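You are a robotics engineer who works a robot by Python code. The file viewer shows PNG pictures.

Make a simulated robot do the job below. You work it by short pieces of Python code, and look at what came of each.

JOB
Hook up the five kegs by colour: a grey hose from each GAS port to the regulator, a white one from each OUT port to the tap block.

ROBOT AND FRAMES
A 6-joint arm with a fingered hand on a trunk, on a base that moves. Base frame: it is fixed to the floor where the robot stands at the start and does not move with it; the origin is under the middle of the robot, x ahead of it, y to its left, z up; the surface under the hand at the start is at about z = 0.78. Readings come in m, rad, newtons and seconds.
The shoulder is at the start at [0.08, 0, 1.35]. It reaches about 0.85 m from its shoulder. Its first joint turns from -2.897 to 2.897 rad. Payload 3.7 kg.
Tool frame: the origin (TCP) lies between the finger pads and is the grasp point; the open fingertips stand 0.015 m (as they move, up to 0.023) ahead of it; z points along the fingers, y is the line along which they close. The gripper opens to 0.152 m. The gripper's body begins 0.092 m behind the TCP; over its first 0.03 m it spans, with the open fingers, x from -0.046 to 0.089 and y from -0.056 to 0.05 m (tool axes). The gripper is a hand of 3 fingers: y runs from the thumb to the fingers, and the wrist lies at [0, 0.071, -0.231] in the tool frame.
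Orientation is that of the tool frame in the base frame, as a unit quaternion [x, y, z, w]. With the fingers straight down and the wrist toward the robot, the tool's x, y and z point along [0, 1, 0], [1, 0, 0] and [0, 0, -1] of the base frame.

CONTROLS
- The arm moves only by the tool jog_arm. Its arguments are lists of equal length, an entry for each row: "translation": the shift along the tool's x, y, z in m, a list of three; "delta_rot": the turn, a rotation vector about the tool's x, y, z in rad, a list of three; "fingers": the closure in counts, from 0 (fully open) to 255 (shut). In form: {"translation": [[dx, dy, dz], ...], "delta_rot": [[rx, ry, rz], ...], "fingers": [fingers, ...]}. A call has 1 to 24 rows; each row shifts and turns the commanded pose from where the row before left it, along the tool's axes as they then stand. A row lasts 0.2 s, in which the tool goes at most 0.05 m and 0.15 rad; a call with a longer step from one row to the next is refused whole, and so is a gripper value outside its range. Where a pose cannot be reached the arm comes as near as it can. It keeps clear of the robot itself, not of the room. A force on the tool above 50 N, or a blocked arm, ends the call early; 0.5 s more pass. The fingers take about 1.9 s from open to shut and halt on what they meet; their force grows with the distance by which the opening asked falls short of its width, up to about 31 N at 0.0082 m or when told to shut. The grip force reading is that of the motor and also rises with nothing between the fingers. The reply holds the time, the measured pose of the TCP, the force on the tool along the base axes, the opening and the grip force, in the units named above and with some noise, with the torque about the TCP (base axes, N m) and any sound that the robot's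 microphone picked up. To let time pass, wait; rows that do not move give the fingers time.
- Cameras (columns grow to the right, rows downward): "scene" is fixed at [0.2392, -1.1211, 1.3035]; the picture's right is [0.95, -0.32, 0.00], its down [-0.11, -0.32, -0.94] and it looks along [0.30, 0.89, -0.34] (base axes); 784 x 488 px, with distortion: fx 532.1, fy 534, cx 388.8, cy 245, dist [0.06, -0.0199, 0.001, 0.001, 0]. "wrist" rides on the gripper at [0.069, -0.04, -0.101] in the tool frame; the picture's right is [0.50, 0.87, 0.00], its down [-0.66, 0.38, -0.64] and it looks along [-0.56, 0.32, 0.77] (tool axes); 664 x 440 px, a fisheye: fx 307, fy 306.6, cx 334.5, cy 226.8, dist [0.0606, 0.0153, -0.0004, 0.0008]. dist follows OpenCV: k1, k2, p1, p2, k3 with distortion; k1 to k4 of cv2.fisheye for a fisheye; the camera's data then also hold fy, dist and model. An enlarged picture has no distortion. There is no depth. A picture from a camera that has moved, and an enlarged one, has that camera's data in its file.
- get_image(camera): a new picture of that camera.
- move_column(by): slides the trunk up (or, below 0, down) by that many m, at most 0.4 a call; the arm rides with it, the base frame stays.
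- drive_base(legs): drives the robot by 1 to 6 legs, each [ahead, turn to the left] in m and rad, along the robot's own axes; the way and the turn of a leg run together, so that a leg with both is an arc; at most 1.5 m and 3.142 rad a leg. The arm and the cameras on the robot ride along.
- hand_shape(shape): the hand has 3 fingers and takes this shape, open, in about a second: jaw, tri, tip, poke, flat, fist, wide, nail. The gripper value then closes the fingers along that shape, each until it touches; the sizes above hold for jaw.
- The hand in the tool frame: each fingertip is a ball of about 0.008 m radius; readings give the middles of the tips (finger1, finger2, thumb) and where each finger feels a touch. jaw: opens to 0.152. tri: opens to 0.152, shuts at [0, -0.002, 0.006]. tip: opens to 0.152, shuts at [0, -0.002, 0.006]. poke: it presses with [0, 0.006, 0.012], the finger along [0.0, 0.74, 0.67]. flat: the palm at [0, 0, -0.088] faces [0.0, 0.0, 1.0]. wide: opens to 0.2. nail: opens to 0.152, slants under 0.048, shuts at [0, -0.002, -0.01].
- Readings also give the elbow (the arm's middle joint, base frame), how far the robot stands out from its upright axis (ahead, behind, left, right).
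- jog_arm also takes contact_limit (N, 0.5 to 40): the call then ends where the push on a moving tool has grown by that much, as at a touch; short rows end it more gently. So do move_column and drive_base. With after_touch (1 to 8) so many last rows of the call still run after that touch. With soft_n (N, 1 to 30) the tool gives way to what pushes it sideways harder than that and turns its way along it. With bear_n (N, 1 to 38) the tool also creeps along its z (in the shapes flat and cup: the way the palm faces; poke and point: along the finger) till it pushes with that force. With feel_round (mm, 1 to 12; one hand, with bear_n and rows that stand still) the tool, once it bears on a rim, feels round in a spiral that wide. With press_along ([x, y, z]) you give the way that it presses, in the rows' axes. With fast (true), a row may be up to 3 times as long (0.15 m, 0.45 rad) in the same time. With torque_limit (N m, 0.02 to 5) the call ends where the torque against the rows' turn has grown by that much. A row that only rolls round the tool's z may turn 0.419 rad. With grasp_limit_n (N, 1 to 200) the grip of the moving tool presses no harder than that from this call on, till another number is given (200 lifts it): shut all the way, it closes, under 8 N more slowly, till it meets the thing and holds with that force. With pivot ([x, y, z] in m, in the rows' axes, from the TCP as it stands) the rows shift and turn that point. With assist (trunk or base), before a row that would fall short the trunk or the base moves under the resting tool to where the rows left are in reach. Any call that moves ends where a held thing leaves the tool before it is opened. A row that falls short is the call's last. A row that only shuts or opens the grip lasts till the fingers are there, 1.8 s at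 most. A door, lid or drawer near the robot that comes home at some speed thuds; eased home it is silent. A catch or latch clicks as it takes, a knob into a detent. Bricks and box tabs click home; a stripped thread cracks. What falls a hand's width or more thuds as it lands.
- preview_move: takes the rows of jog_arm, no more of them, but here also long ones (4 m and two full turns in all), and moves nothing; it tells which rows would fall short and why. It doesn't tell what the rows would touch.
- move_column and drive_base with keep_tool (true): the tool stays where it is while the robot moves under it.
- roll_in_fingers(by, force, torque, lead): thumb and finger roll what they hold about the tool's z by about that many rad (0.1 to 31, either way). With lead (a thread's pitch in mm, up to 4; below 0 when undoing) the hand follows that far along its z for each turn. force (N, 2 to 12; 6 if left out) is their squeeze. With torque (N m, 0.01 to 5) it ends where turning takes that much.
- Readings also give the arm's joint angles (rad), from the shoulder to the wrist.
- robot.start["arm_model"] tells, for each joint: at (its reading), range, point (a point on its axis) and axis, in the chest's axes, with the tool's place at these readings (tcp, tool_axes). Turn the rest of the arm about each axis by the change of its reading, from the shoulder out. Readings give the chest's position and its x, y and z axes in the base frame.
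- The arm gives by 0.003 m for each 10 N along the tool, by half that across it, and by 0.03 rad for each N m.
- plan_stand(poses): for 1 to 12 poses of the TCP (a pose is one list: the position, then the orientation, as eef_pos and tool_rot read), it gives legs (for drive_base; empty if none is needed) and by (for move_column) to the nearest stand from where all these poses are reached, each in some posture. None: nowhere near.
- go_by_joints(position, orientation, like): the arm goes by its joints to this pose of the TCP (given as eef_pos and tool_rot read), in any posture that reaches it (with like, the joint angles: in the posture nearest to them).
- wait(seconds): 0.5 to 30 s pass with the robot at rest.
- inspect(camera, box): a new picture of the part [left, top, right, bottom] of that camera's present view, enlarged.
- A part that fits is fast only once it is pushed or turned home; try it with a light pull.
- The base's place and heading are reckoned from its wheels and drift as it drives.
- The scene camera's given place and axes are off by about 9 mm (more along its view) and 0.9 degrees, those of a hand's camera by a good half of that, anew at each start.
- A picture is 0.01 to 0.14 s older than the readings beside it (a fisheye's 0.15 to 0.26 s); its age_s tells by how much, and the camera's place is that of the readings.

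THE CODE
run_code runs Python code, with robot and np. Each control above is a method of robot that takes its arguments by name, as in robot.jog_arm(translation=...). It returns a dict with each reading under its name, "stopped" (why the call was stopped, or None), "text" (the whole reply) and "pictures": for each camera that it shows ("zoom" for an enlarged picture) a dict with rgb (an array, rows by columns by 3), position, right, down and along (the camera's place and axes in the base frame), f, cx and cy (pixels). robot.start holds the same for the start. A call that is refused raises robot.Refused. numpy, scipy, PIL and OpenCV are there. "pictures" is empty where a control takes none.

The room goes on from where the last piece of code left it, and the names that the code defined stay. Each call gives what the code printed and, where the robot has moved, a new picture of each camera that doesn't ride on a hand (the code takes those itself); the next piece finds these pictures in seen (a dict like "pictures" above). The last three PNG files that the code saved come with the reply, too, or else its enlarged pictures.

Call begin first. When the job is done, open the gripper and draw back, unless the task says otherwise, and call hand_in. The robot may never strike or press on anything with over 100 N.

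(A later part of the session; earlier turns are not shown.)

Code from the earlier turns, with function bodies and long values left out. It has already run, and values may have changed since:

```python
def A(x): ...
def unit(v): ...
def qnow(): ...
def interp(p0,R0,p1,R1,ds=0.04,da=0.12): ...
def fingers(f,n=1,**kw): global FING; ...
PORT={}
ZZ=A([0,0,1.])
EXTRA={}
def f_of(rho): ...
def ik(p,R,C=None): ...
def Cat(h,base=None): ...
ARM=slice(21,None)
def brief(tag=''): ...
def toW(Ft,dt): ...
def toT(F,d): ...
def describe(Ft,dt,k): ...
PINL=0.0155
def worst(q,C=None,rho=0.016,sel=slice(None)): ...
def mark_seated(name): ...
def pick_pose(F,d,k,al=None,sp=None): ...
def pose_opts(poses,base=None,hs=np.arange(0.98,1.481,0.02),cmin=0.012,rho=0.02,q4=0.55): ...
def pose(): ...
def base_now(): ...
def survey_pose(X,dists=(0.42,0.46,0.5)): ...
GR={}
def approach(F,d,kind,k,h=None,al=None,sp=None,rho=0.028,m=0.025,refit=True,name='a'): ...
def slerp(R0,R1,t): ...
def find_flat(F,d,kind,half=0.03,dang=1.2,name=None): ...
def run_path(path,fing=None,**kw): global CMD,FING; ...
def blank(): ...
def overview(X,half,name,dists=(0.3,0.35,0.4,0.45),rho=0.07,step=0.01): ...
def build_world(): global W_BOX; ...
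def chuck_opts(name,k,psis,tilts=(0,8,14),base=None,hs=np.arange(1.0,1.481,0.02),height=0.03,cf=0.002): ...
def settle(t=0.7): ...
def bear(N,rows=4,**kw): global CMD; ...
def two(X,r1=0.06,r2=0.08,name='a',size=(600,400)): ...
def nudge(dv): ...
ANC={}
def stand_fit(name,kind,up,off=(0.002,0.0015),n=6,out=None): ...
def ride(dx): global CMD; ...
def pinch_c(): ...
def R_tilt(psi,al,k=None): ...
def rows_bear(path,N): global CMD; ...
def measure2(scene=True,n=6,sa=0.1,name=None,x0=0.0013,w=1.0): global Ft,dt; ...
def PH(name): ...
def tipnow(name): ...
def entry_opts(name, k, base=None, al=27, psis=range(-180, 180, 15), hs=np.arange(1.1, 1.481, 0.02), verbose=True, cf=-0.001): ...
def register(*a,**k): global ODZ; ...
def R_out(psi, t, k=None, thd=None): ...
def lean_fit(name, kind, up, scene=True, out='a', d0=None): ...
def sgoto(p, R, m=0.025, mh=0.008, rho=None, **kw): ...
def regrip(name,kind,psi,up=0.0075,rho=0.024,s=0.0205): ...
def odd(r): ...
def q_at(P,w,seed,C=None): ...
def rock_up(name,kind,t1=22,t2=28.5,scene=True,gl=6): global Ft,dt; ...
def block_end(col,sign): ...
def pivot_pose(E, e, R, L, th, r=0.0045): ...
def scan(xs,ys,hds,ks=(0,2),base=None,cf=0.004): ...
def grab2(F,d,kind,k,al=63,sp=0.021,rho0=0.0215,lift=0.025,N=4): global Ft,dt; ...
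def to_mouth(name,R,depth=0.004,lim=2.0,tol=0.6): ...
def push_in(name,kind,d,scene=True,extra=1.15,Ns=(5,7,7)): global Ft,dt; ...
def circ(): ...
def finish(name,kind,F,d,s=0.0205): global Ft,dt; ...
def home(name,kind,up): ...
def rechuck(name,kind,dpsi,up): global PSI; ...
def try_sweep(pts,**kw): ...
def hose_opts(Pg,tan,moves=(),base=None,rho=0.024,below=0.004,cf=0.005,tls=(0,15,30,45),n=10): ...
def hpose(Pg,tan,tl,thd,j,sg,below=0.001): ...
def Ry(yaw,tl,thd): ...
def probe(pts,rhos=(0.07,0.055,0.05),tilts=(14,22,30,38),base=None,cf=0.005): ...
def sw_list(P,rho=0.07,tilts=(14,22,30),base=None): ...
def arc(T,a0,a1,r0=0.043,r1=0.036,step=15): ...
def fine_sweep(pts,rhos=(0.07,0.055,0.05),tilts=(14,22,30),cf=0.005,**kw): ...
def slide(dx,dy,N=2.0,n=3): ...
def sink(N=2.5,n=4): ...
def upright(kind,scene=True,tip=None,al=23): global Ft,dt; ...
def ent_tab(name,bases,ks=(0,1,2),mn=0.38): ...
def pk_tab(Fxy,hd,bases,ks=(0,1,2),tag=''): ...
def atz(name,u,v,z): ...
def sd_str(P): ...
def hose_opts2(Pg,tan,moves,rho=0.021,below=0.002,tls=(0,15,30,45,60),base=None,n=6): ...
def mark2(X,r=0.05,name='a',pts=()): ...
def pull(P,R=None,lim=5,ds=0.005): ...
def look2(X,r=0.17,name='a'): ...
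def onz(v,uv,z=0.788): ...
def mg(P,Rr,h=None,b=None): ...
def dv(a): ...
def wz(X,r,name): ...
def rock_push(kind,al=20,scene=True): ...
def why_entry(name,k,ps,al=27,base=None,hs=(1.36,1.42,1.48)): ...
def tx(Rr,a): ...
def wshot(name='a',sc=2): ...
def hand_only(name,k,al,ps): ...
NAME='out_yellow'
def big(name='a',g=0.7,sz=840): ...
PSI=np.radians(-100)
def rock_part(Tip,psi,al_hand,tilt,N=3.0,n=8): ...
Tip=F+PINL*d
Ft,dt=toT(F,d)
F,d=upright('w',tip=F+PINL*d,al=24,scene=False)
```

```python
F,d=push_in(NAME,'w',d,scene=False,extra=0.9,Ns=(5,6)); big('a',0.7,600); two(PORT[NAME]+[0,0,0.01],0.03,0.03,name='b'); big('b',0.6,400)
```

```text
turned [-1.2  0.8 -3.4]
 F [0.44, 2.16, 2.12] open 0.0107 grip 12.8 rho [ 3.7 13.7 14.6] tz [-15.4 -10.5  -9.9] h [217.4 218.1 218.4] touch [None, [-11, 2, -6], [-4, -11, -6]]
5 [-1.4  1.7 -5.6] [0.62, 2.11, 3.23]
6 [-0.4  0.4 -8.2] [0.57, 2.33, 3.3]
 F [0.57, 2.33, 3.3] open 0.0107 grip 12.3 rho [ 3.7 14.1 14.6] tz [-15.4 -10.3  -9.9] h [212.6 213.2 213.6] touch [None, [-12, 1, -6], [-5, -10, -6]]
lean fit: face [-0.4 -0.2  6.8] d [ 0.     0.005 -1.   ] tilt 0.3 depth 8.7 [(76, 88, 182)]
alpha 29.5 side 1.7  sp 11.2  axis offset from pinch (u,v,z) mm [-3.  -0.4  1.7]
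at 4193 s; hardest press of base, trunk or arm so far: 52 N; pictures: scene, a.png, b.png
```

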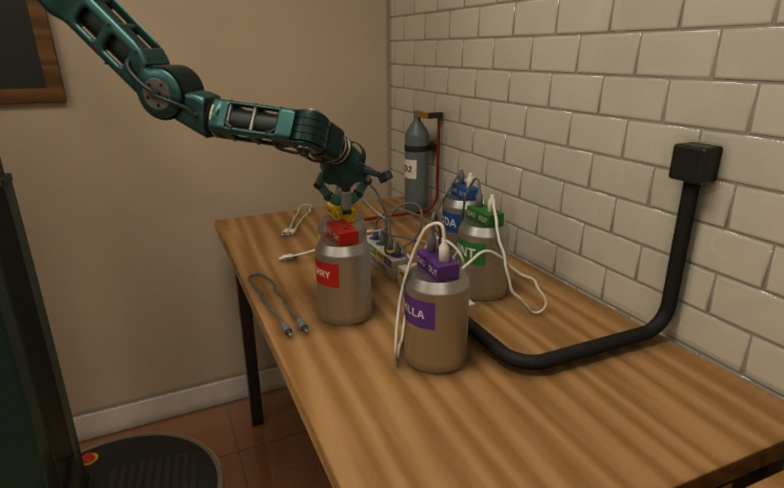

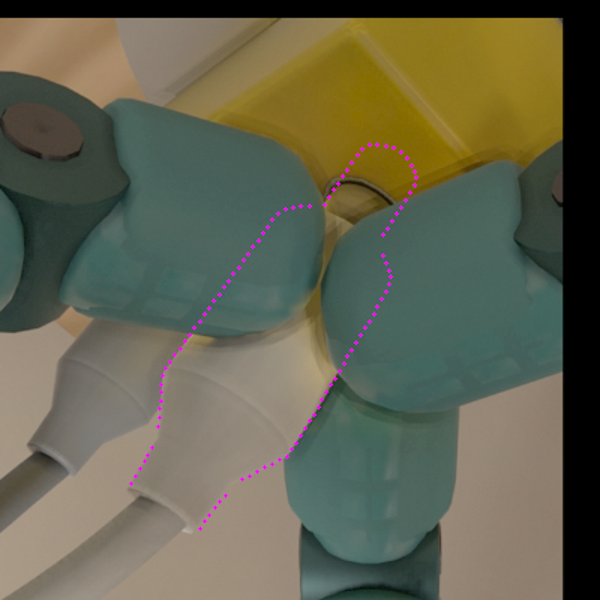

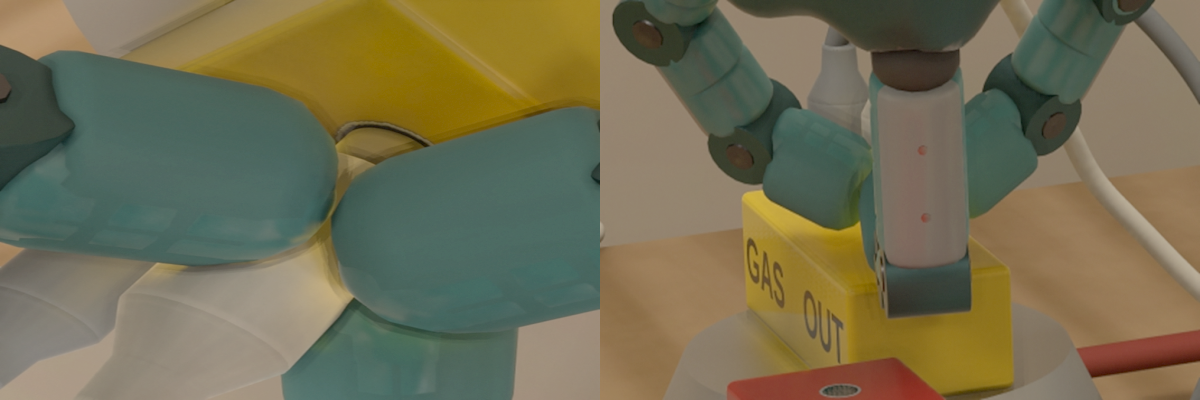

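```python
PSI=np.radians(-98)
regrip(NAME,'w',PSI,0.007); F,d=stand_fit(NAME,'w',0.007,ANC[NAME,'w'][:2],out='b'); print((F-PH(NAME))*1000,d)
```

```text
open F [0.03, 0.2, 0.1] open 0.0312 grip 0.0 rho [23.7 24.  24. ] tz [-10.3  -9.7  -9.7] h [200.3 217.  218.1] touch []
chuck pose (18, 44, 0.0128) 0.51
upright F [-0.2, -0.14, 0.19] open 0.0312 grip 0.1 rho [23.7 24.  24. ] tz [-10.3  -9.7  -9.7] h [222.8 222.2 222.3] touch []
  fit 122 tip [505.3 -39.3 967.1] [-0.0489 -0.037  -0.9981] [(122, 127, 137)] []
  fit 121 tip [505.4 -39.3 967.1] [-0.0473 -0.0371 -0.9982] [(121, 128, 137)] []
standing [-0.7 -1.2  6.9] [-0.049 -0.037 -0.998]
[0.2136 0.2345 7.2475] [-0.0489 -0.037  -0.9981]
at 4200 s; hardest press of base, trunk or arm so far: 52 N; pictures: scene, a.png, b.png
```

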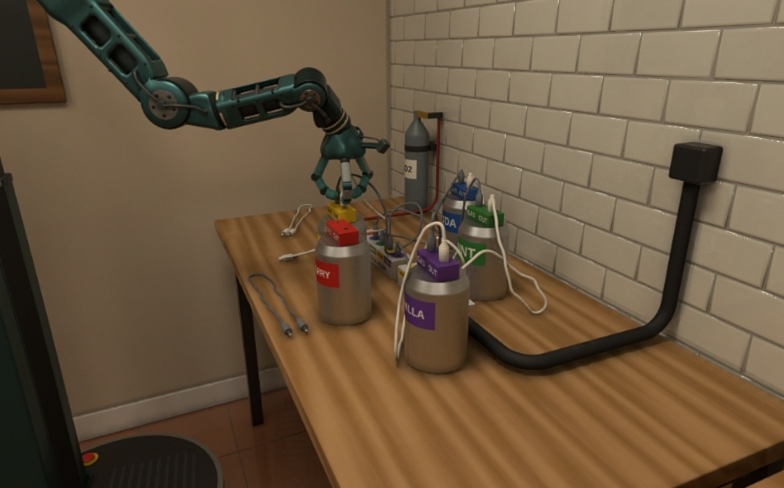

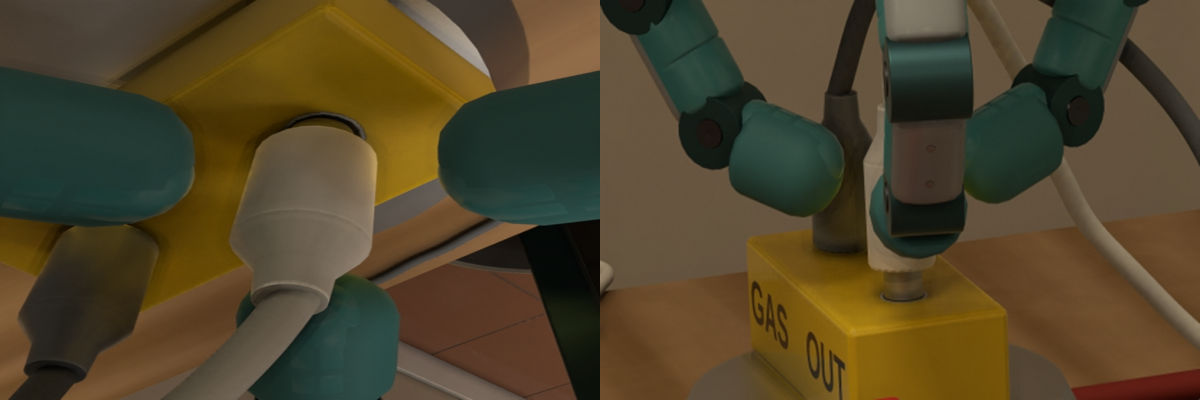

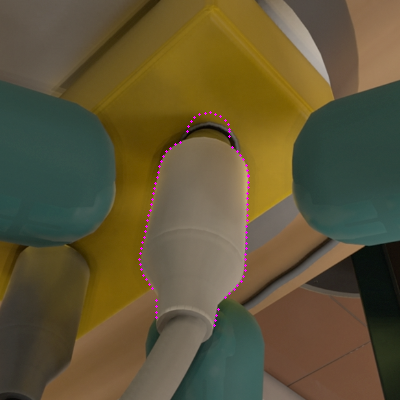

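```python
sn=finish(NAME,'w',F,d); print(sn)
if sn:
    nudge([0,0,0.0015]); fingers(f_of(0.024),2,grasp_limit_n=5); settle(0.5); brief('open'); mark_seated(NAME)
look2(PORT[NAME]+[0,0.03,0.03],0.1,'a')
```

```text
chuck F [0.01, -0.08, -0.16] open 0.012 grip 4.7 rho [12.4 14.8 15.7] tz [-10.3  -9.7  -9.8] h [224.  223.4 223.6] touch [[5, 3, -10], [-7, 3, -10], [-1, -8, -12]]
chuck F [-1.19, -0.16, 0.55] open 0.0116 grip 10.0 rho [12.4 14.8 13.9] tz [-10.3  -9.7 -11.4] h [223.9 223.3 225.1] touch [[4, 4, -6], [-8, 3, -9], [-1, -8, -11]]
centre off [-1.3 -0.3] [-1.19 -0.16]
6N tip xy [-2.2 -3.4] depth 9.0 tilt 0.4 F [-2.55, -0.16, 4.67] grip 31.2 0.011 []
12N tip xy [-0.8 -3.8] depth 10.4 tilt 0.6 F [-3.78, -0.49, 9.89] grip 31.4 0.0111 []
21N tip xy [-1.3 -3.7] depth 16.7 tilt 0.8 F [-5.14, -1.41, 16.23] grip 30.5 0.0121 ['heard: snap']
    {'heard': 'snap'} None
pressed F [-5.14, -1.41, 16.23] open 0.0121 grip 30.5 rho [12.5 15.3 13.4] tz [-11.7 -11.1 -12. ] h [217.2 216.5 217.8] touch [[5, 3, -4], [-9, 2, -3], [-2, -8, -8]]
eased tip xy [-2.  -3.3] depth 17.0 tilt 0.1 F [-3.76, -1.35, 8.05] grip 30.6 0.011 []
SNAP
True
open F [-0.02, 0.09, -0.02] open 0.0332 grip 0.1 rho [24.2 24.8 25.1] tz [-10.8  -9.7 -10.6] h [216.7 215.5 216.7] touch []
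at 4213 s; hardest press of base, trunk or arm so far: 52 N; pictures: scene, a.png
```

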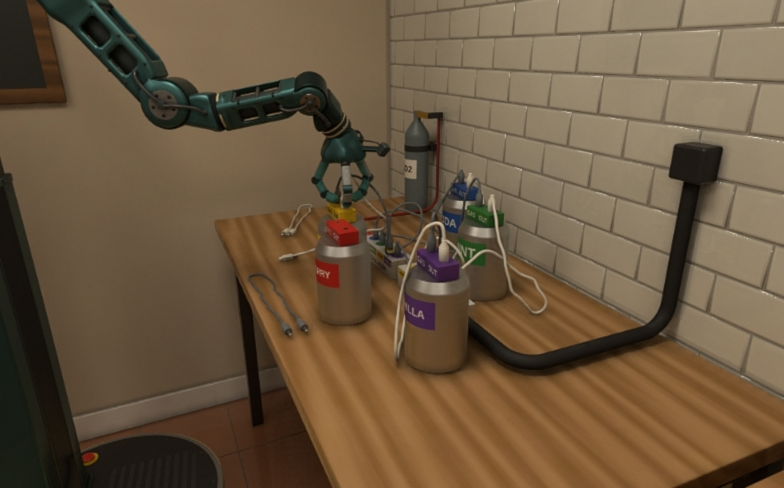

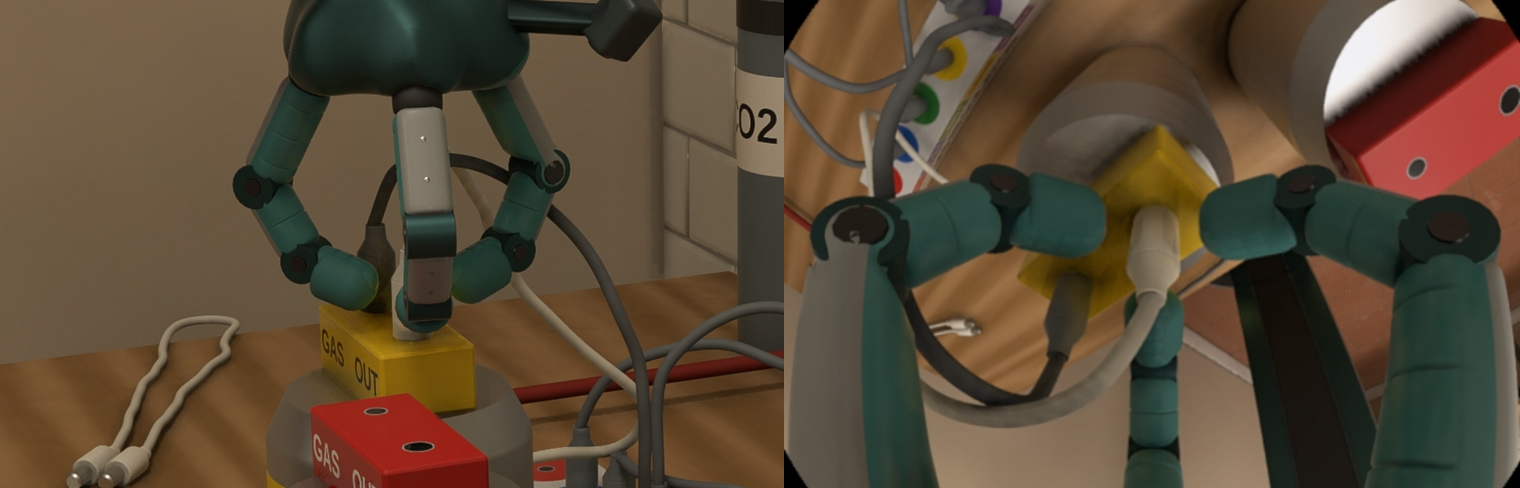

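```python
fingers(f_of(0.03),1); p,R=pose(); r=run_path(interp(p,R,p+[0,0,0.11],R,0.005),contact_limit=3); brief('up'); print(r['stopped'])
look2(A([0.52,0.08,0.95]),0.2,'b')
p,R=pose(); pull(p+[0,0.03,0.06],R,lim=3,ds=0.01)
b=overview((0.52,0.15),0.17,'a',dists=(0.4,0.45,0.5),step=0.02); wshot('c',1.6)
```

```text
up F [-0.8, -0.1, -0.1] open 0.0462 grip 0.0 rho [29.8 31.1 30.8] tz [-10.2  -9.9 -10.1] h [325.6 325.2 325.7] touch []
None
pulled F [0.11, -0.35, -0.07] open 0.0462 grip 0.1 rho [29.8 31.1 30.8] tz [-10.2  -9.9 -10.1] h [384.9 384.5 385. ] touch []
[ 0.5068 -0.0089  1.1547]
at 4228 s; hardest press of base, trunk or arm so far: 52 N; pictures: scene, b.png, a.png, c.png
```

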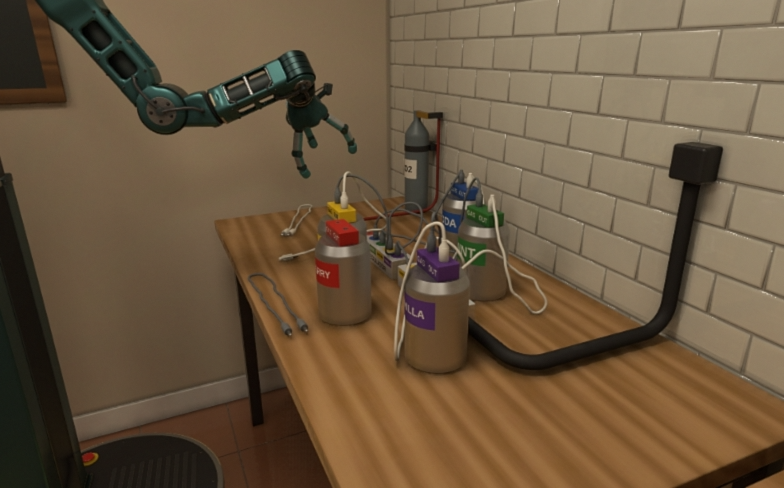

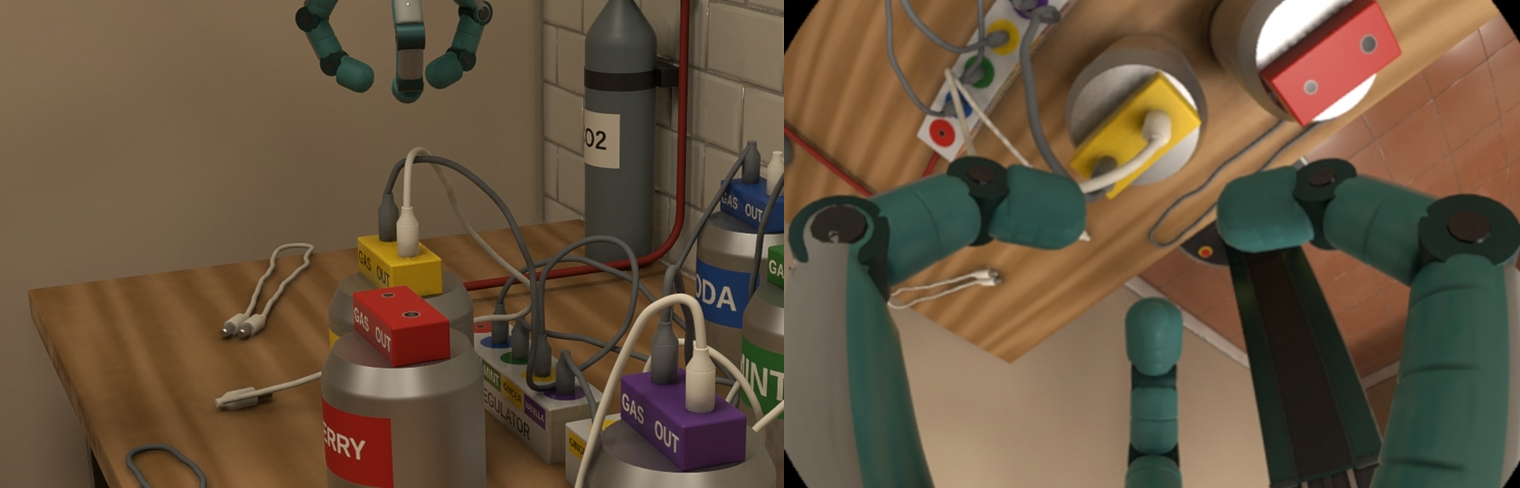

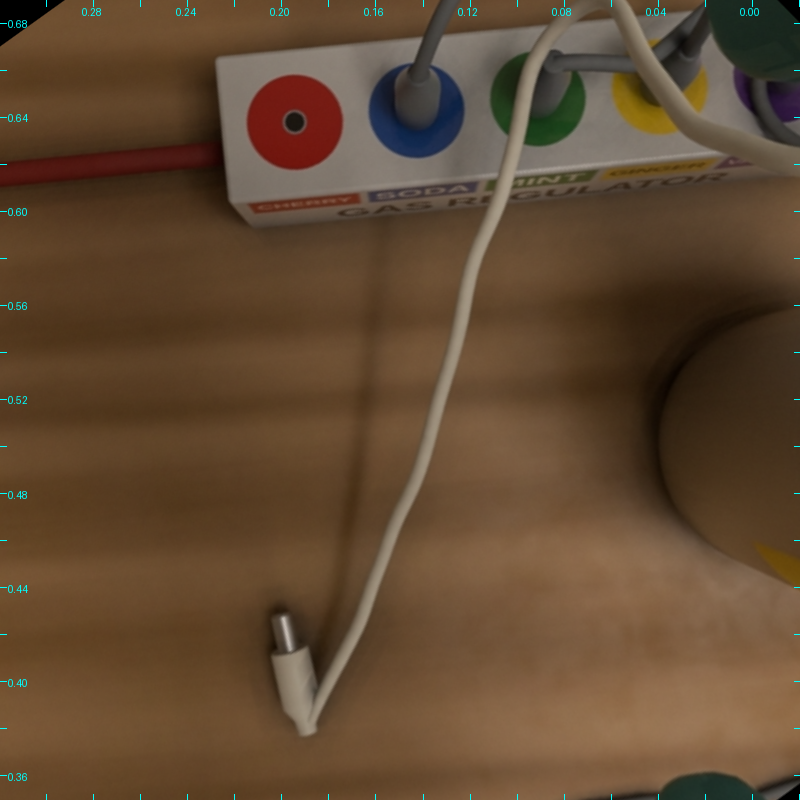

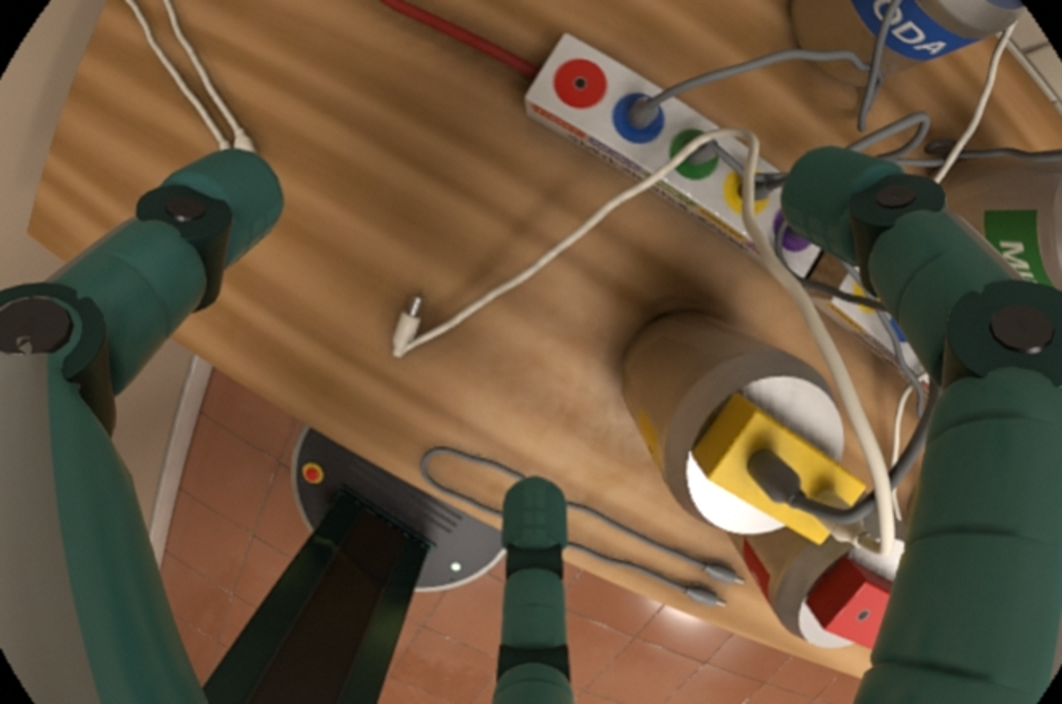

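```python
EXTRA['w1a']=(A([0.507,-0.038,1.01]),A([0.525,0.01,1.065]),0.004); EXTRA['w1b']=(A([0.525,0.01,1.065]),A([0.63,0.09,0.91]),0.004); build_world()
b=overview((0.40,0.19),0.08,'b',dists=(0.22,0.26,0.3),step=0.01)
F,d=find_flat(A([0.413,0.196,0.788]),dv(11),'w',0.012,0.3); T=F-0.0365*d; hd=np.degrees(np.arctan2(d[1],d[0])); print(T,hd)
pts=arc(T,hd-18,82,0.046,0.038); print(probe(pts))
```

```text
found 0.8 [0.4135 0.1982 0.788 ] [0.9721 0.2344 0.    ] [(165, 189, 210)]
[0.378  0.1896 0.788 ] 13.556175807977636
[(np.float64(0.4238380459304514), np.float64(0.18607529776384665)), (np.float64(0.42126523448594816), np.float64(0.19951016314938483)), (np.float64(0.4149921793930311), np.float64(0.21112589128332554)), (np.float64(0.40585172610172027), np.float64(0.21997758716692192)), (np.float64(0.394892682745907), np.float64(0.2254444394330488)), (np.float64(0.3832649098869586), np.float64(0.22726963925359295))] 0.07 sweep 0.57 1.48 2 -30 14
True
at 4231 s; hardest press of base, trunk or arm so far: 52 N; pictures: scene, b.png
```

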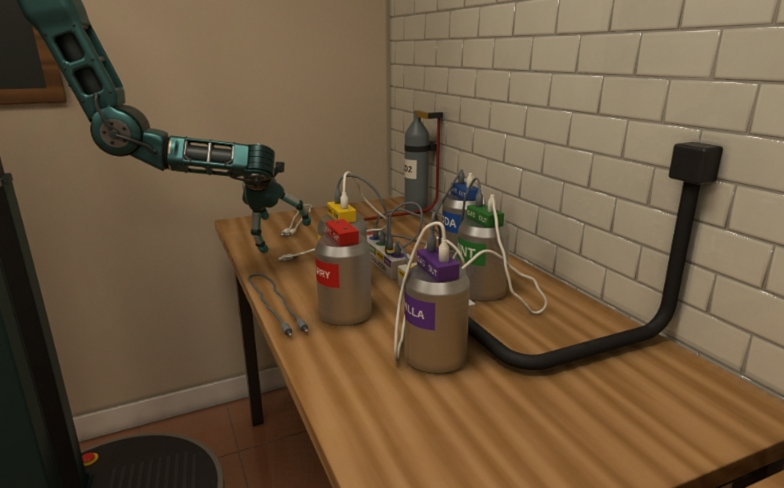

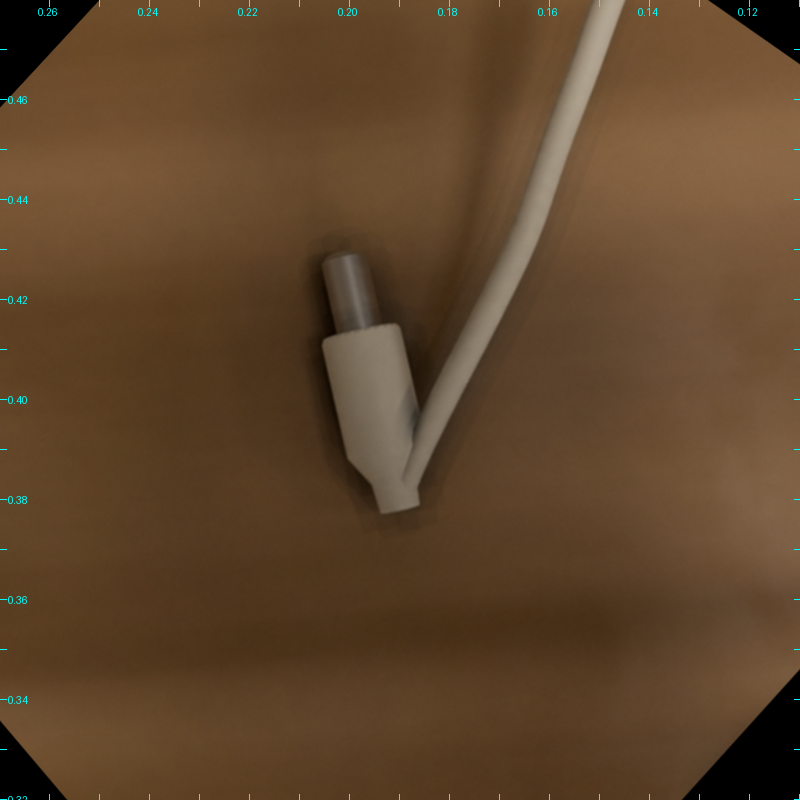

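```python
fine_sweep(pts)
b=overview((0.39,0.2),0.08,'a',dists=(0.22,0.26,0.3),step=0.01)
```

```text
sweep 0.57 1.48 2 -30 14
in F [0.1, -0.9, 0.2] open 0.123 grip 0.1 rho [69.  69.3 70.8] tz [5.9 6.9 5.4] h [36.3 35.8 11.5] touch []
swept F [0.6, -0.4, -0.4] open 0.123 grip 0.0 rho [69.  69.3 70.8] tz [5.9 6.9 5.4] h [35.6 33.8 10.4] touch []
at 4250 s; hardest press of base, trunk or arm so far: 52 N; pictures: scene, a.png
```

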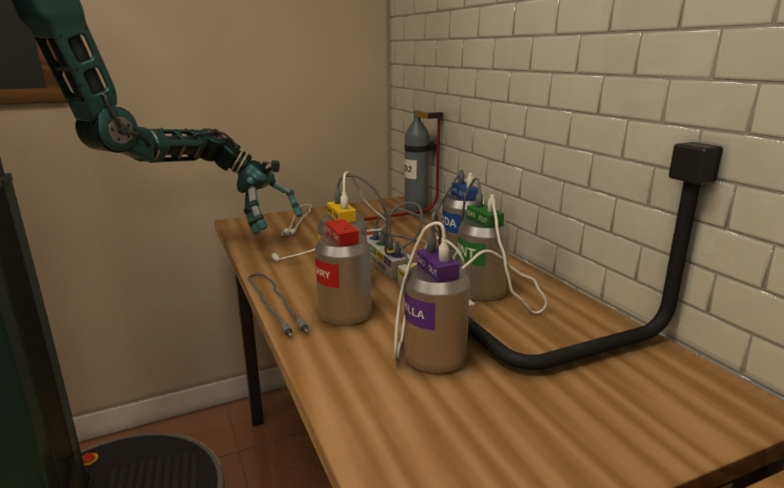

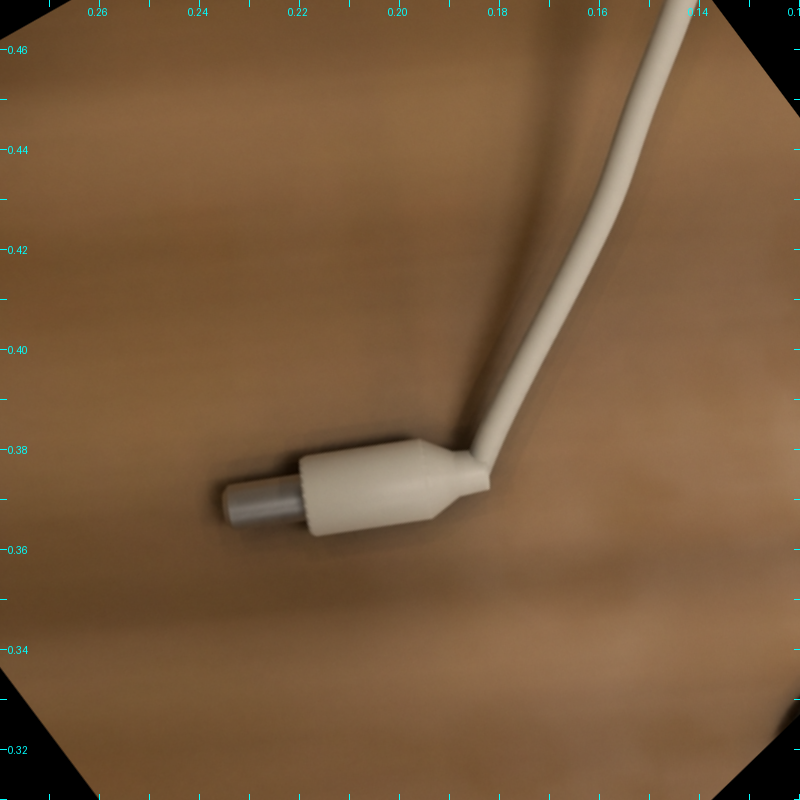

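```python
F,d=find_flat(A([0.371,0.219,0.788]),dv(98),'w',0.012,0.3)
for k in (2,0):
  g=pick_pose(F,d,k,63,0.021)
  for bx in (-0.14,-0.083,-0.03,0.02,0.06):
    b=(bx,0.074,-0.002); o=pose_opts([g,(g[0]+[0,0,0.05],g[1])],b,np.arange(1.12,1.481,0.02))
    print(k,bx,max(o) if o else None,ik(*g,Cat(max(o)[1],b)).round(2) if o else '')
blank()
```

```text
found 0.76 [0.3707 0.2187 0.788 ] [-0.1418  0.9899  0.    ] [(169, 196, 199)]
2 -0.14 (0.293, 1.32, 0.17, 0.02) [ 0.06  0.55  0.82  1.13 -1.68  1.3 ]
2 -0.083 (0.332, 1.38, 0.21, 0.02) [ 0.07  0.4   0.84  1.12 -1.63  1.18]
2 -0.03 (0.359, 1.42, 0.24, 0.02) [ 0.09  0.26  0.88  1.11 -1.6   1.09]
2 0.02 (0.402, 1.46, 0.28, 0.02) [ 0.1   0.18  0.82  1.1  -1.55  0.96]
2 0.06 (0.277, 1.48, 0.16, 0.02) [ 0.12  0.1   0.84  1.1  -1.53  0.89]
0 -0.14 None 
0 -0.083 None 
0 -0.03 None 
0 0.02 None 
0 0.06 None
at 4250 s; hardest press of base, trunk or arm so far: 52 N; pictures: a.png
```

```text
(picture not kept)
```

```python
p,R=pose(); sgoto(p+[0,0,0.10],R); ride(0.10)
fingers(f_of(0.06)); survey_pose([0.6,0.0,0.85]); register(half=0.024); register(); print(base_now())
g=pick_pose(F,d,2,63,0.021); print(worst(ik(*g,Cat(1.46)),Cat(1.46),0.02,ARM))
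F,d=approach(F,d,'w',2,h=1.46,al=63,sp=0.021,name='a',m=0.015); print(F,d,qnow().round(2)); look2(F,0.12,'b')
```

```text
ride clearance 0.16567395672624455
None {} [ 0.0182  0.074  -0.0143]
register 2 ['reg_red', 'tap_yellow'] shift mm [1.9 0.4 0.5] rot 0.0028 resid max 0.26
register 2 ['reg_red', 'tap_yellow'] shift mm [ 0.  -0.1  0.5] rot 0.0006 resid max 0.27
[ 0.0201  0.0725 -0.0109]
(39, 14, 0.0202)
trunk 1.46 [(0.398, 1.46, 0.28, 0.019)]
plug [0.3719 0.2171 0.788 ] [-0.1312  0.9914  0.    ] [(93, 131, 198)] moved [ 0.0012 -0.0017  0.    ]
[0.3719 0.2171 0.788 ] [-0.1312  0.9914  0.    ] [ 0.08  0.07  1.19  1.12 -1.65  1.19]
at 4273 s; hardest press of base, trunk or arm so far: 52 N; pictures: scene, a.png, b.png
```

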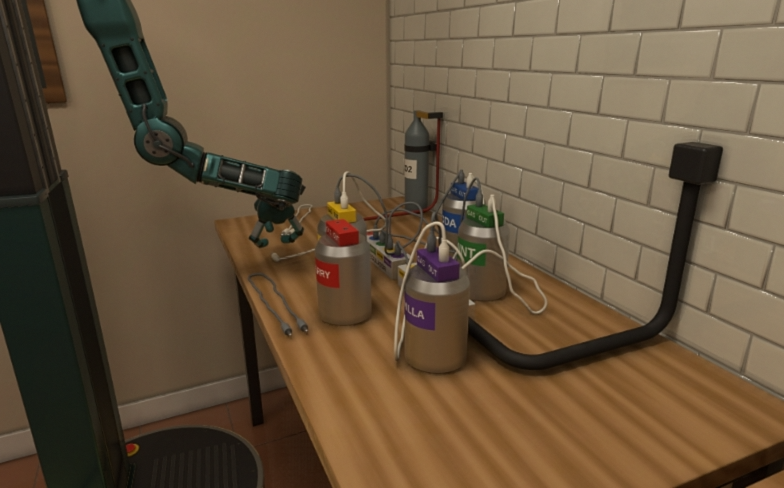

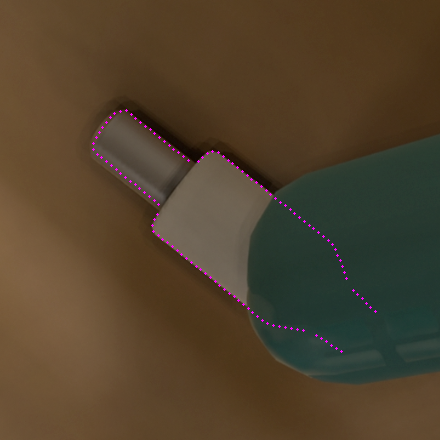

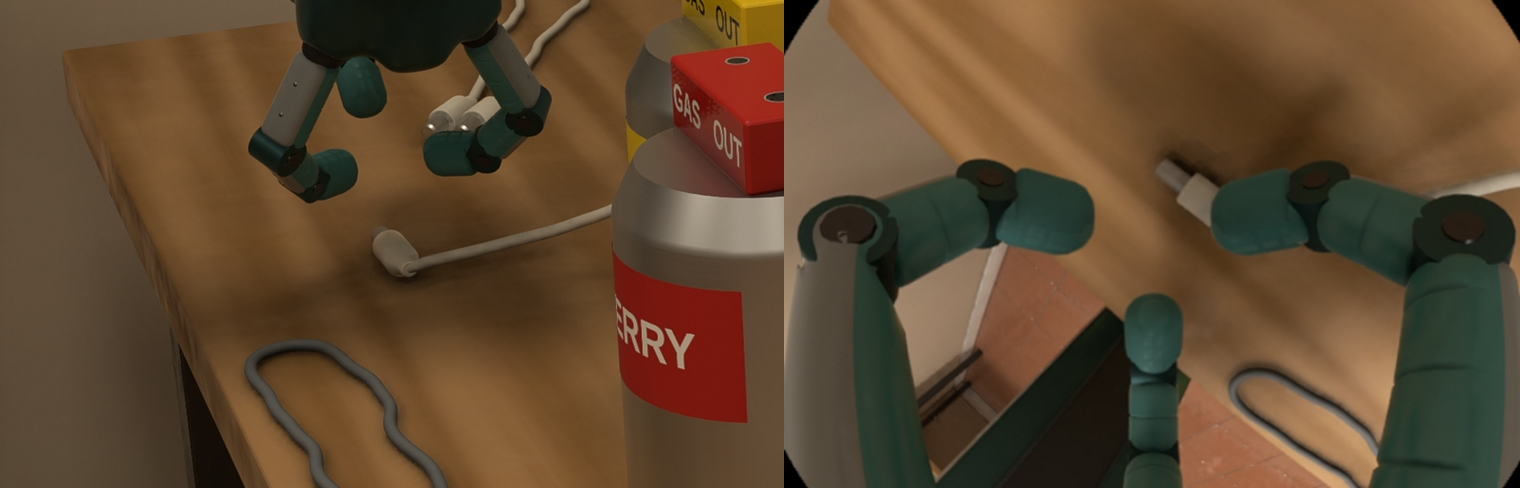

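```python
ok=grab2(F,d,'w',2); print(ok)
if ok: VS=measure2(scene=True,sa=0.05,name='a')
look2(F,0.12,'b')
```

```text
STOP: stopped in row 18: the force on the tool changed by as much as was asked; the commanded po
down F [-0.29, -0.64, 2.47] open 0.0259 grip 0.1 rho [20.9 20.8 21.5] tz [ -9.6 -10.5 -10. ] h [10.2 10.6 25. ] touch [[20, 16, -2], [-19, 16, -2], None]
bear F [-0.28, -0.25, 2.79] open 0.0267 grip 0.1 rho [22.4 21.8 21.5] tz [ -9.7 -10.1 -10. ] h [ 9.7 10.3 24.9] touch [[19, 17, -3], [-19, 17, -3], None]
   off along 0.2 lat 1.0 z -0.5
near F [0.19, -0.07, 3.58] open 0.02 grip 0.4 rho [17.2 17.6 18. ] tz [ -9.7 -10.5 -11.6] h [10.6 10.9 24.5] touch [[7, 9, -10], [-7, 9, -10], [0, -12, -4]]
shut F [0.33, 0.53, 3.64] open 0.0186 grip 6.2 rho [15.4 16.  17. ] tz [-10.7 -10.3 -11.1] h [11.3 11.1 22.8] touch [[7, 9, -8], [-7, 9, -8], [0, -12, -4]]
lift F [0.1, -0.3, -0.29] open 0.0149 grip 10.9 rho [15.4 15.8 15.6] tz [-10.7 -11.7  -9.9] h [34.3 34.8 43.9] touch [[7, 9, -7], [-7, 8, -7], [0, -11, -4]]
True
  fit 152 tip [  0.4 -19.   10.6] [ 0.0004 -0.801   0.5986] [(114, 115, 191), (46, 51, 91)] [[-1.9, -0.3]]
  fit 152 tip [  0.3 -18.9  10.6] [-0.0003 -0.8004  0.5995] [(114, 115, 191), (46, 50, 91)] [[-1.9, -0.3]]
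alpha 53.2 side 0.0  sp 18.8  axis offset from pinch (u,v,z) mm [-0.9  0.4  1.2]
at 4288 s; hardest press of base, trunk or arm so far: 52 N; pictures: scene, a.png, b.png
```

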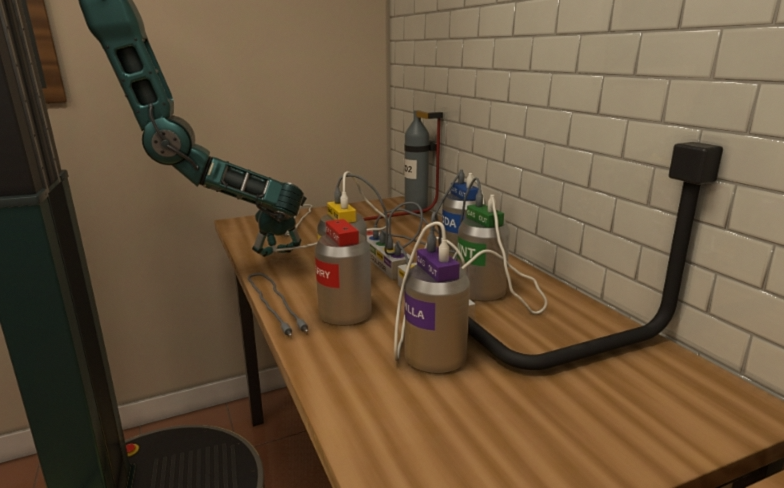

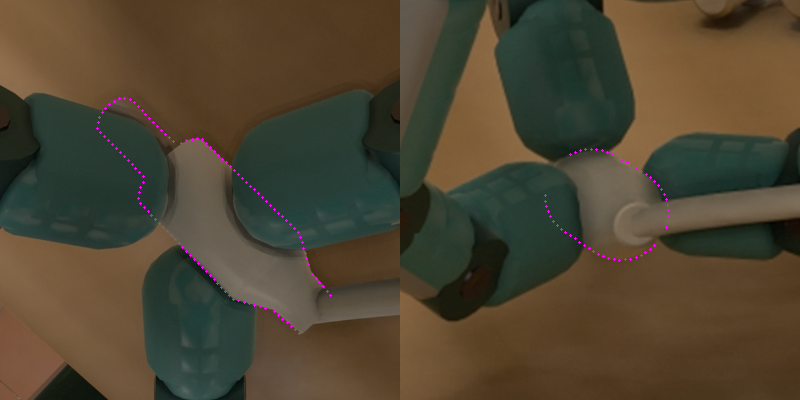

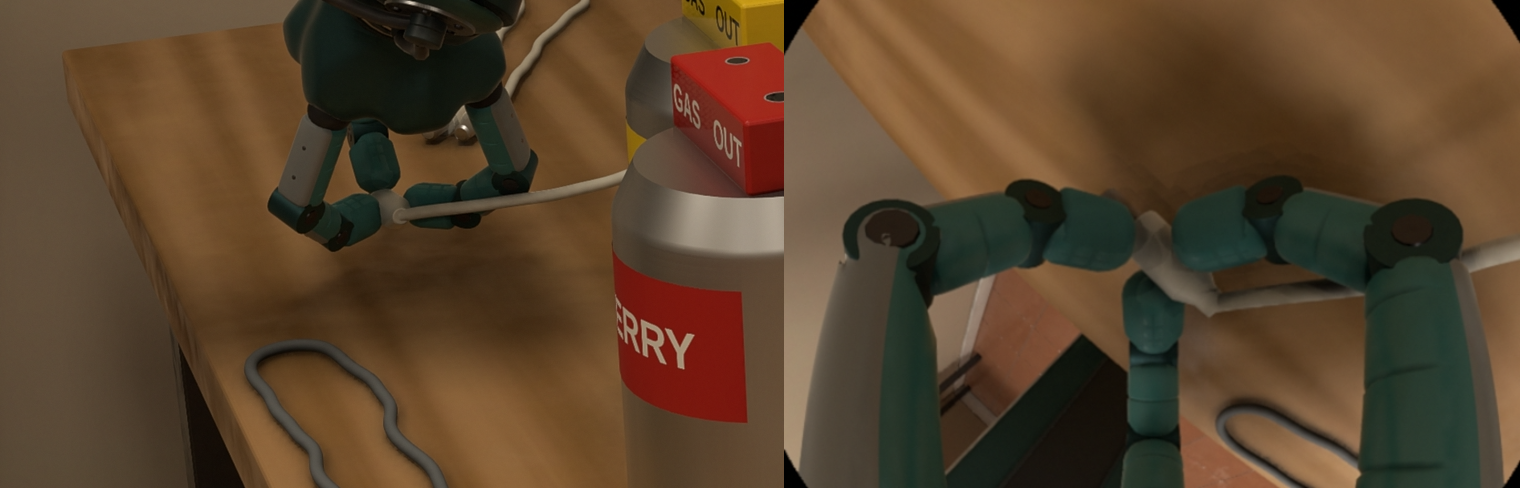

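```python
EXTRA.pop('w1b'); EXTRA['w1a']=(A([0.507,-0.038,1.01]),A([0.495,-0.045,1.055]),0.004); build_world()
for b in ((0.12,0.073,-0.01),(0.18,0.073,-0.01),(0.23,0.073,-0.01),(0.18,-0.06,0)):
    print(b); o=entry_opts('tap_yellow',2,b,al=25,psis=list(range(60,130,8))+[-124,-116,-60,-52],verbose=False,hs=np.arange(1.2,1.481,0.02))
    for x in o: print('   ',x)
    print('  chuck',chuck_opts('tap_yellow',2,range(54,135,9),tilts=(0,),base=b))
blank()
```

```text
(0.12, 0.073, -0.01)
    (0.368, 68, 1.4, 0.001, 0.01, [0.28, 0.6, 0.9, 0.26, -1.47, 1.65], (1.4, 1.42))
    (0.35, 76, 1.42, 0.003, 0.01, [0.28, 0.61, 0.8, 0.26, -1.42, 1.49], (1.4, 1.44))
    (0.355, 84, 1.42, 0.003, 0.002, [0.28, 0.6, 0.82, 0.26, -1.47, 1.36], (1.4, 1.44))
    (0.269, 108, 1.44, 0.003, 0.003, [0.28, 0.6, 0.74, 0.21, -1.49, 0.93], (1.42, 1.44))
    (0.276, 116, 1.44, 0.003, 0.01, [0.29, 0.58, 0.77, 0.19, -1.53, 0.8], (1.42, 1.44))
    (0.283, 124, 1.44, 0.001, 0.01, [0.29, 0.57, 0.78, 0.16, -1.56, 0.66], (1.42, 1.44))
    (0.339, -124, 1.42, 0.003, 0.009, [0.35, 0.59, 0.83, -0.26, -1.49, -1.31], (1.42, 1.44))
    (0.312, -116, 1.42, 0.003, 0.007, [0.35, 0.61, 0.8, -0.26, -1.44, -1.44], (1.42, 1.44))
    (0.298, -60, 1.4, -0.0, 0.001, [0.34, 0.66, 0.78, -0.18, -1.24, -2.4], (1.4, 1.42))
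    (0.27, -52, 1.4, 0.003, 0.007, [0.33, 0.67, 0.76, -0.15, -1.21, -2.54], (1.4, 1.4))
  chuck [(0.31, 63, 0, 1.4, 0.26, 0.008, 0.003), (0.26, 72, 0, 1.4, 0.16, 0.017, 0.009), (0.13, 81, 0, 1.38, 0.06, 0.012, 0.014)]
(0.18, 0.073, -0.01)
    (0.456, 68, 1.48, 0.001, 0.01, [0.32, 0.45, 0.85, 0.27, -1.29, 1.55], (1.44, 1.48))
    (0.465, 76, 1.48, 0.003, 0.01, [0.32, 0.44, 0.87, 0.27, -1.34, 1.42], (1.44, 1.48))
    (0.457, 84, 1.48, 0.003, 0.002, [0.32, 0.43, 0.89, 0.26, -1.38, 1.29], (1.46, 1.48))
    (0.388, 108, 1.48, 0.003, 0.003, [0.32, 0.4, 0.94, 0.21, -1.5, 0.89], (1.46, 1.48))
    (0.353, 116, 1.48, 0.003, 0.01, [0.33, 0.39, 0.95, 0.18, -1.53, 0.75], (1.46, 1.48))
    (0.325, 124, 1.48, 0.001, 0.01, [0.33, 0.38, 0.96, 0.15, -1.56, 0.61], (1.46, 1.48))
    (0.394, -124, 1.48, 0.003, 0.009, [0.4, 0.43, 0.88, -0.26, -1.37, -1.33], (1.46, 1.48))
    (0.377, -116, 1.46, 0.003, 0.007, [0.4, 0.41, 0.99, -0.26, -1.42, -1.49], (1.44, 1.48))
    (0.398, -60, 1.46, -0.0, 0.001, [0.39, 0.48, 0.88, -0.17, -1.15, -2.44], (1.44, 1.48))
    (0.376, -52, 1.44, 0.003, 0.007, [0.38, 0.46, 1.0, -0.14, -1.23, -2.59], (1.44, 1.48))
  chuck [(0.38, 63, 0, 1.46, 0.3, 0.014, 0.003), (0.35, 72, 0, 1.46, 0.2, 0.025, 0.009), (0.32, 81, 0, 1.46, 0.09, 0.038, 0.014)]
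(0.23, 0.073, -0.01)
    (0.403, 68, 1.48, 0.001, 0.01, [0.36, 0.26, 1.15, 0.27, -1.41, 1.54], (1.48, 1.48))
    (0.394, 76, 1.48, 0.003, 0.01, [0.36, 0.25, 1.16, 0.26, -1.45, 1.41], (1.48, 1.48))
    (0.361, 84, 1.48, 0.003, 0.002, [0.36, 0.24, 1.17, 0.25, -1.49, 1.28], (1.48, 1.48))
    (0.24, 108, 1.48, 0.003, 0.003, [0.37, 0.22, 1.21, 0.2, -1.6, 0.86], (1.48, 1.48))
    (0.209, 116, 1.48, 0.003, 0.01, [0.38, 0.21, 1.22, 0.17, -1.63, 0.72], (1.48, 1.48))
    (0.185, 124, 1.48, 0.001, 0.01, [0.38, 0.21, 1.22, 0.14, -1.65, 0.58], (1.48, 1.48))
    (0.394, -124, 1.48, 0.003, 0.009, [0.46, 0.25, 1.16, -0.26, -1.45, -1.41], (1.46, 1.48))
    (0.377, -116, 1.48, 0.003, 0.007, [0.46, 0.26, 1.15, -0.27, -1.41, -1.54], (1.46, 1.48))
    (0.398, -60, 1.48, -0.0, 0.001, [0.44, 0.32, 1.06, -0.16, -1.17, -2.49], (1.46, 1.48))
    (0.359, -52, 1.48, 0.003, 0.007, [0.43, 0.32, 1.06, -0.13, -1.15, -2.63], (1.46, 1.48))
  chuck [(0.34, 63, 0, 1.48, 0.26, 0.014, 0.003), (0.33, 72, 0, 1.48, 0.18, 0.025, 0.009), (0.3, 81, 0, 1.48, 0.1, 0.033, 0.014), (0.29, 90, 0, 1.48, 0.03, 0.043, 0.014)]
(0.18, -0.06, 0)
    (0.495, 68, 1.48, 0.001, 0.01, [0.01, 0.35, 1.01, 0.25, -1.27, 1.88], (1.46, 1.48))
    (0.488, 76, 1.48, 0.003, 0.01, [0.01, 0.34, 1.02, 0.26, -1.31, 1.75], (1.46, 1.48))
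    (0.48, 84, 1.48, 0.003, 0.002, [0.0, 0.33, 1.04, 0.27, -1.35, 1.62], (1.46, 1.48))
    (0.448, 108, 1.48, 0.003, 0.003, [0.01, 0.31, 1.08, 0.25, -1.48, 1.22], (1.46, 1.48))
    (0.407, 116, 1.48, 0.003, 0.01, [0.01, 0.3, 1.09, 0.23, -1.51, 1.08], (1.46, 1.48))
    (0.369, 124, 1.48, 0.001, 0.01, [0.01, 0.29, 1.11, 0.21, -1.55, 0.94], (1.46, 1.48))
    (0.332, -124, 1.48, 0.003, 0.009, [0.09, 0.3, 1.1, -0.23, -1.52, -1.04], (1.46, 1.48))
    (0.353, -116, 1.48, 0.003, 0.007, [0.09, 0.3, 1.08, -0.25, -1.48, -1.18], (1.46, 1.48))
    (0.398, -60, 1.48, -0.0, 0.001, [0.09, 0.37, 0.98, -0.23, -1.21, -2.12], (1.44, 1.48))
    (0.377, -52, 1.48, 0.003, 0.007, [0.09, 0.38, 0.97, -0.21, -1.17, -2.26], (1.44, 1.48))
  chuck [(0.38, 63, 0, 1.48, 0.47, 0.014, 0.003), (0.45, 72, 0, 1.48, 0.41, 0.025, 0.009), (0.53, 81, 0, 1.48, 0.32, 0.038, 0.014), (0.51, 90, 0, 1.48, 0.23, 0.045, 0.014), (0.43, 99, 0, 1.48, 0.16, 0.046, 0.014), (0.36, 108, 0, 1.48, 0.08, 0.047, 0.014)]
at 4288 s; hardest press of base, trunk or arm so far: 52 N; pictures: a.png
```

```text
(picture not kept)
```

```python
GR['k']=2; p,R=pose(); print(p)
for bx in (0.02,-0.08,-0.16):
    b=(bx,0.073,-0.01)
    for P in ((0.37,0.2,0.9),(0.37,0.18,1.0),(0.38,0.14,1.1),(0.38,0.0,1.12),(0.42,-0.09,1.12),(0.52,-0.09,1.12),(0.62,-0.09,1.1)):
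        print(bx,P,[mg(P,R_out(ps,t,2,0),1.48,b) for ps,t in ((90,0),(76,15),(76,30),(60,15),(45,15))])
blank()
```

```text
[0.3716 0.2079 0.808 ]
0.02 (0.37, 0.2, 0.9) [(0.1, 1.8), (-0.18, 1.9), (-0.33, 1.7), (-0.22, 2.2), (-0.24, 2.6)]
0.02 (0.37, 0.18, 1.0) [(0.09, 2.0), (-0.16, 2.0), (-0.4, 1.8), (-0.23, 2.3), (-0.27, 2.6)]
0.02 (0.38, 0.14, 1.1) [(-0.27, 2.2), (-0.02, 2.2), (-0.23, 1.9), (-0.06, 2.4), (-0.09, 2.6)]
0.02 (0.38, 0.0, 1.12) [(-0.53, 2.1), (-0.28, 2.0), (-0.12, 1.7), (-0.13, 2.1), (-0.03, 2.3)]
0.02 (0.42, -0.09, 1.12) [(-0.56, 1.8), (-0.32, 1.8), (-0.18, 1.6), (-0.17, 2.0), (-0.02, 2.1)]
0.02 (0.52, -0.09, 1.12) [(-0.37, 1.6), (-0.14, 1.7), (0.01, 1.5), (0.01, 1.9), (0.15, 2.1)]
0.02 (0.62, -0.09, 1.1) [(-0.01, 1.3), (0.1, 1.5), (0.23, 1.4), (0.25, 1.8), (0.39, 2.0)]
-0.08 (0.37, 0.2, 0.9) [(0.45, 1.7), (0.19, 1.8), (0.0, 1.6), (0.13, 2.1), (0.09, 2.4)]
-0.08 (0.37, 0.18, 1.0) [(0.13, 1.9), (0.23, 2.0), (-0.01, 1.8), (0.16, 2.2), (0.11, 2.5)]
-0.08 (0.38, 0.14, 1.1) [(-0.17, 2.1), (0.1, 2.1), (0.18, 1.9), (0.25, 2.3), (0.22, 2.5)]
-0.08 (0.38, 0.0, 1.12) [(-0.39, 1.9), (-0.14, 1.9), (0.05, 1.7), (0.02, 2.1), (0.15, 2.3)]
-0.08 (0.42, -0.09, 1.12) [(-0.37, 1.6), (-0.14, 1.7), (0.01, 1.5), (0.01, 1.9), (0.15, 2.1)]
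-0.08 (0.52, -0.09, 1.12) [(-0.06, 1.4), (0.06, 1.6), (0.19, 1.5), (0.21, 1.8), (0.35, 2.1)]
-0.08 (0.62, -0.09, 1.1) [None, None, (0.47, 1.2), (0.25, 1.6), (0.46, 1.8)]
-0.16 (0.37, 0.2, 0.9) [(0.54, 1.6), (0.51, 1.7), (0.31, 1.5), (0.45, 2.0), (0.4, 2.3)]
-0.16 (0.37, 0.18, 1.0) [(0.22, 1.8), (0.51, 1.9), (0.3, 1.7), (0.46, 2.2), (0.4, 2.4)]
-0.16 (0.38, 0.14, 1.1) [(-0.06, 2.0), (0.19, 2.0), (0.41, 1.9), (0.34, 2.3), (0.46, 2.5)]
-0.16 (0.38, 0.0, 1.12) [(-0.24, 1.8), (-0.01, 1.8), (0.17, 1.7), (0.15, 2.1), (0.28, 2.3)]
-0.16 (0.42, -0.09, 1.12) [(-0.15, 1.5), (0.02, 1.6), (0.15, 1.5), (0.17, 1.9), (0.3, 2.1)]
-0.16 (0.52, -0.09, 1.12) [None, (0.33, 1.4), (0.37, 1.3), (0.44, 1.7), (0.56, 1.9)]
-0.16 (0.62, -0.09, 1.1) [None, None, None, None, None]
at 4288 s; hardest press of base, trunk or arm so far: 52 N; pictures: a.png
```

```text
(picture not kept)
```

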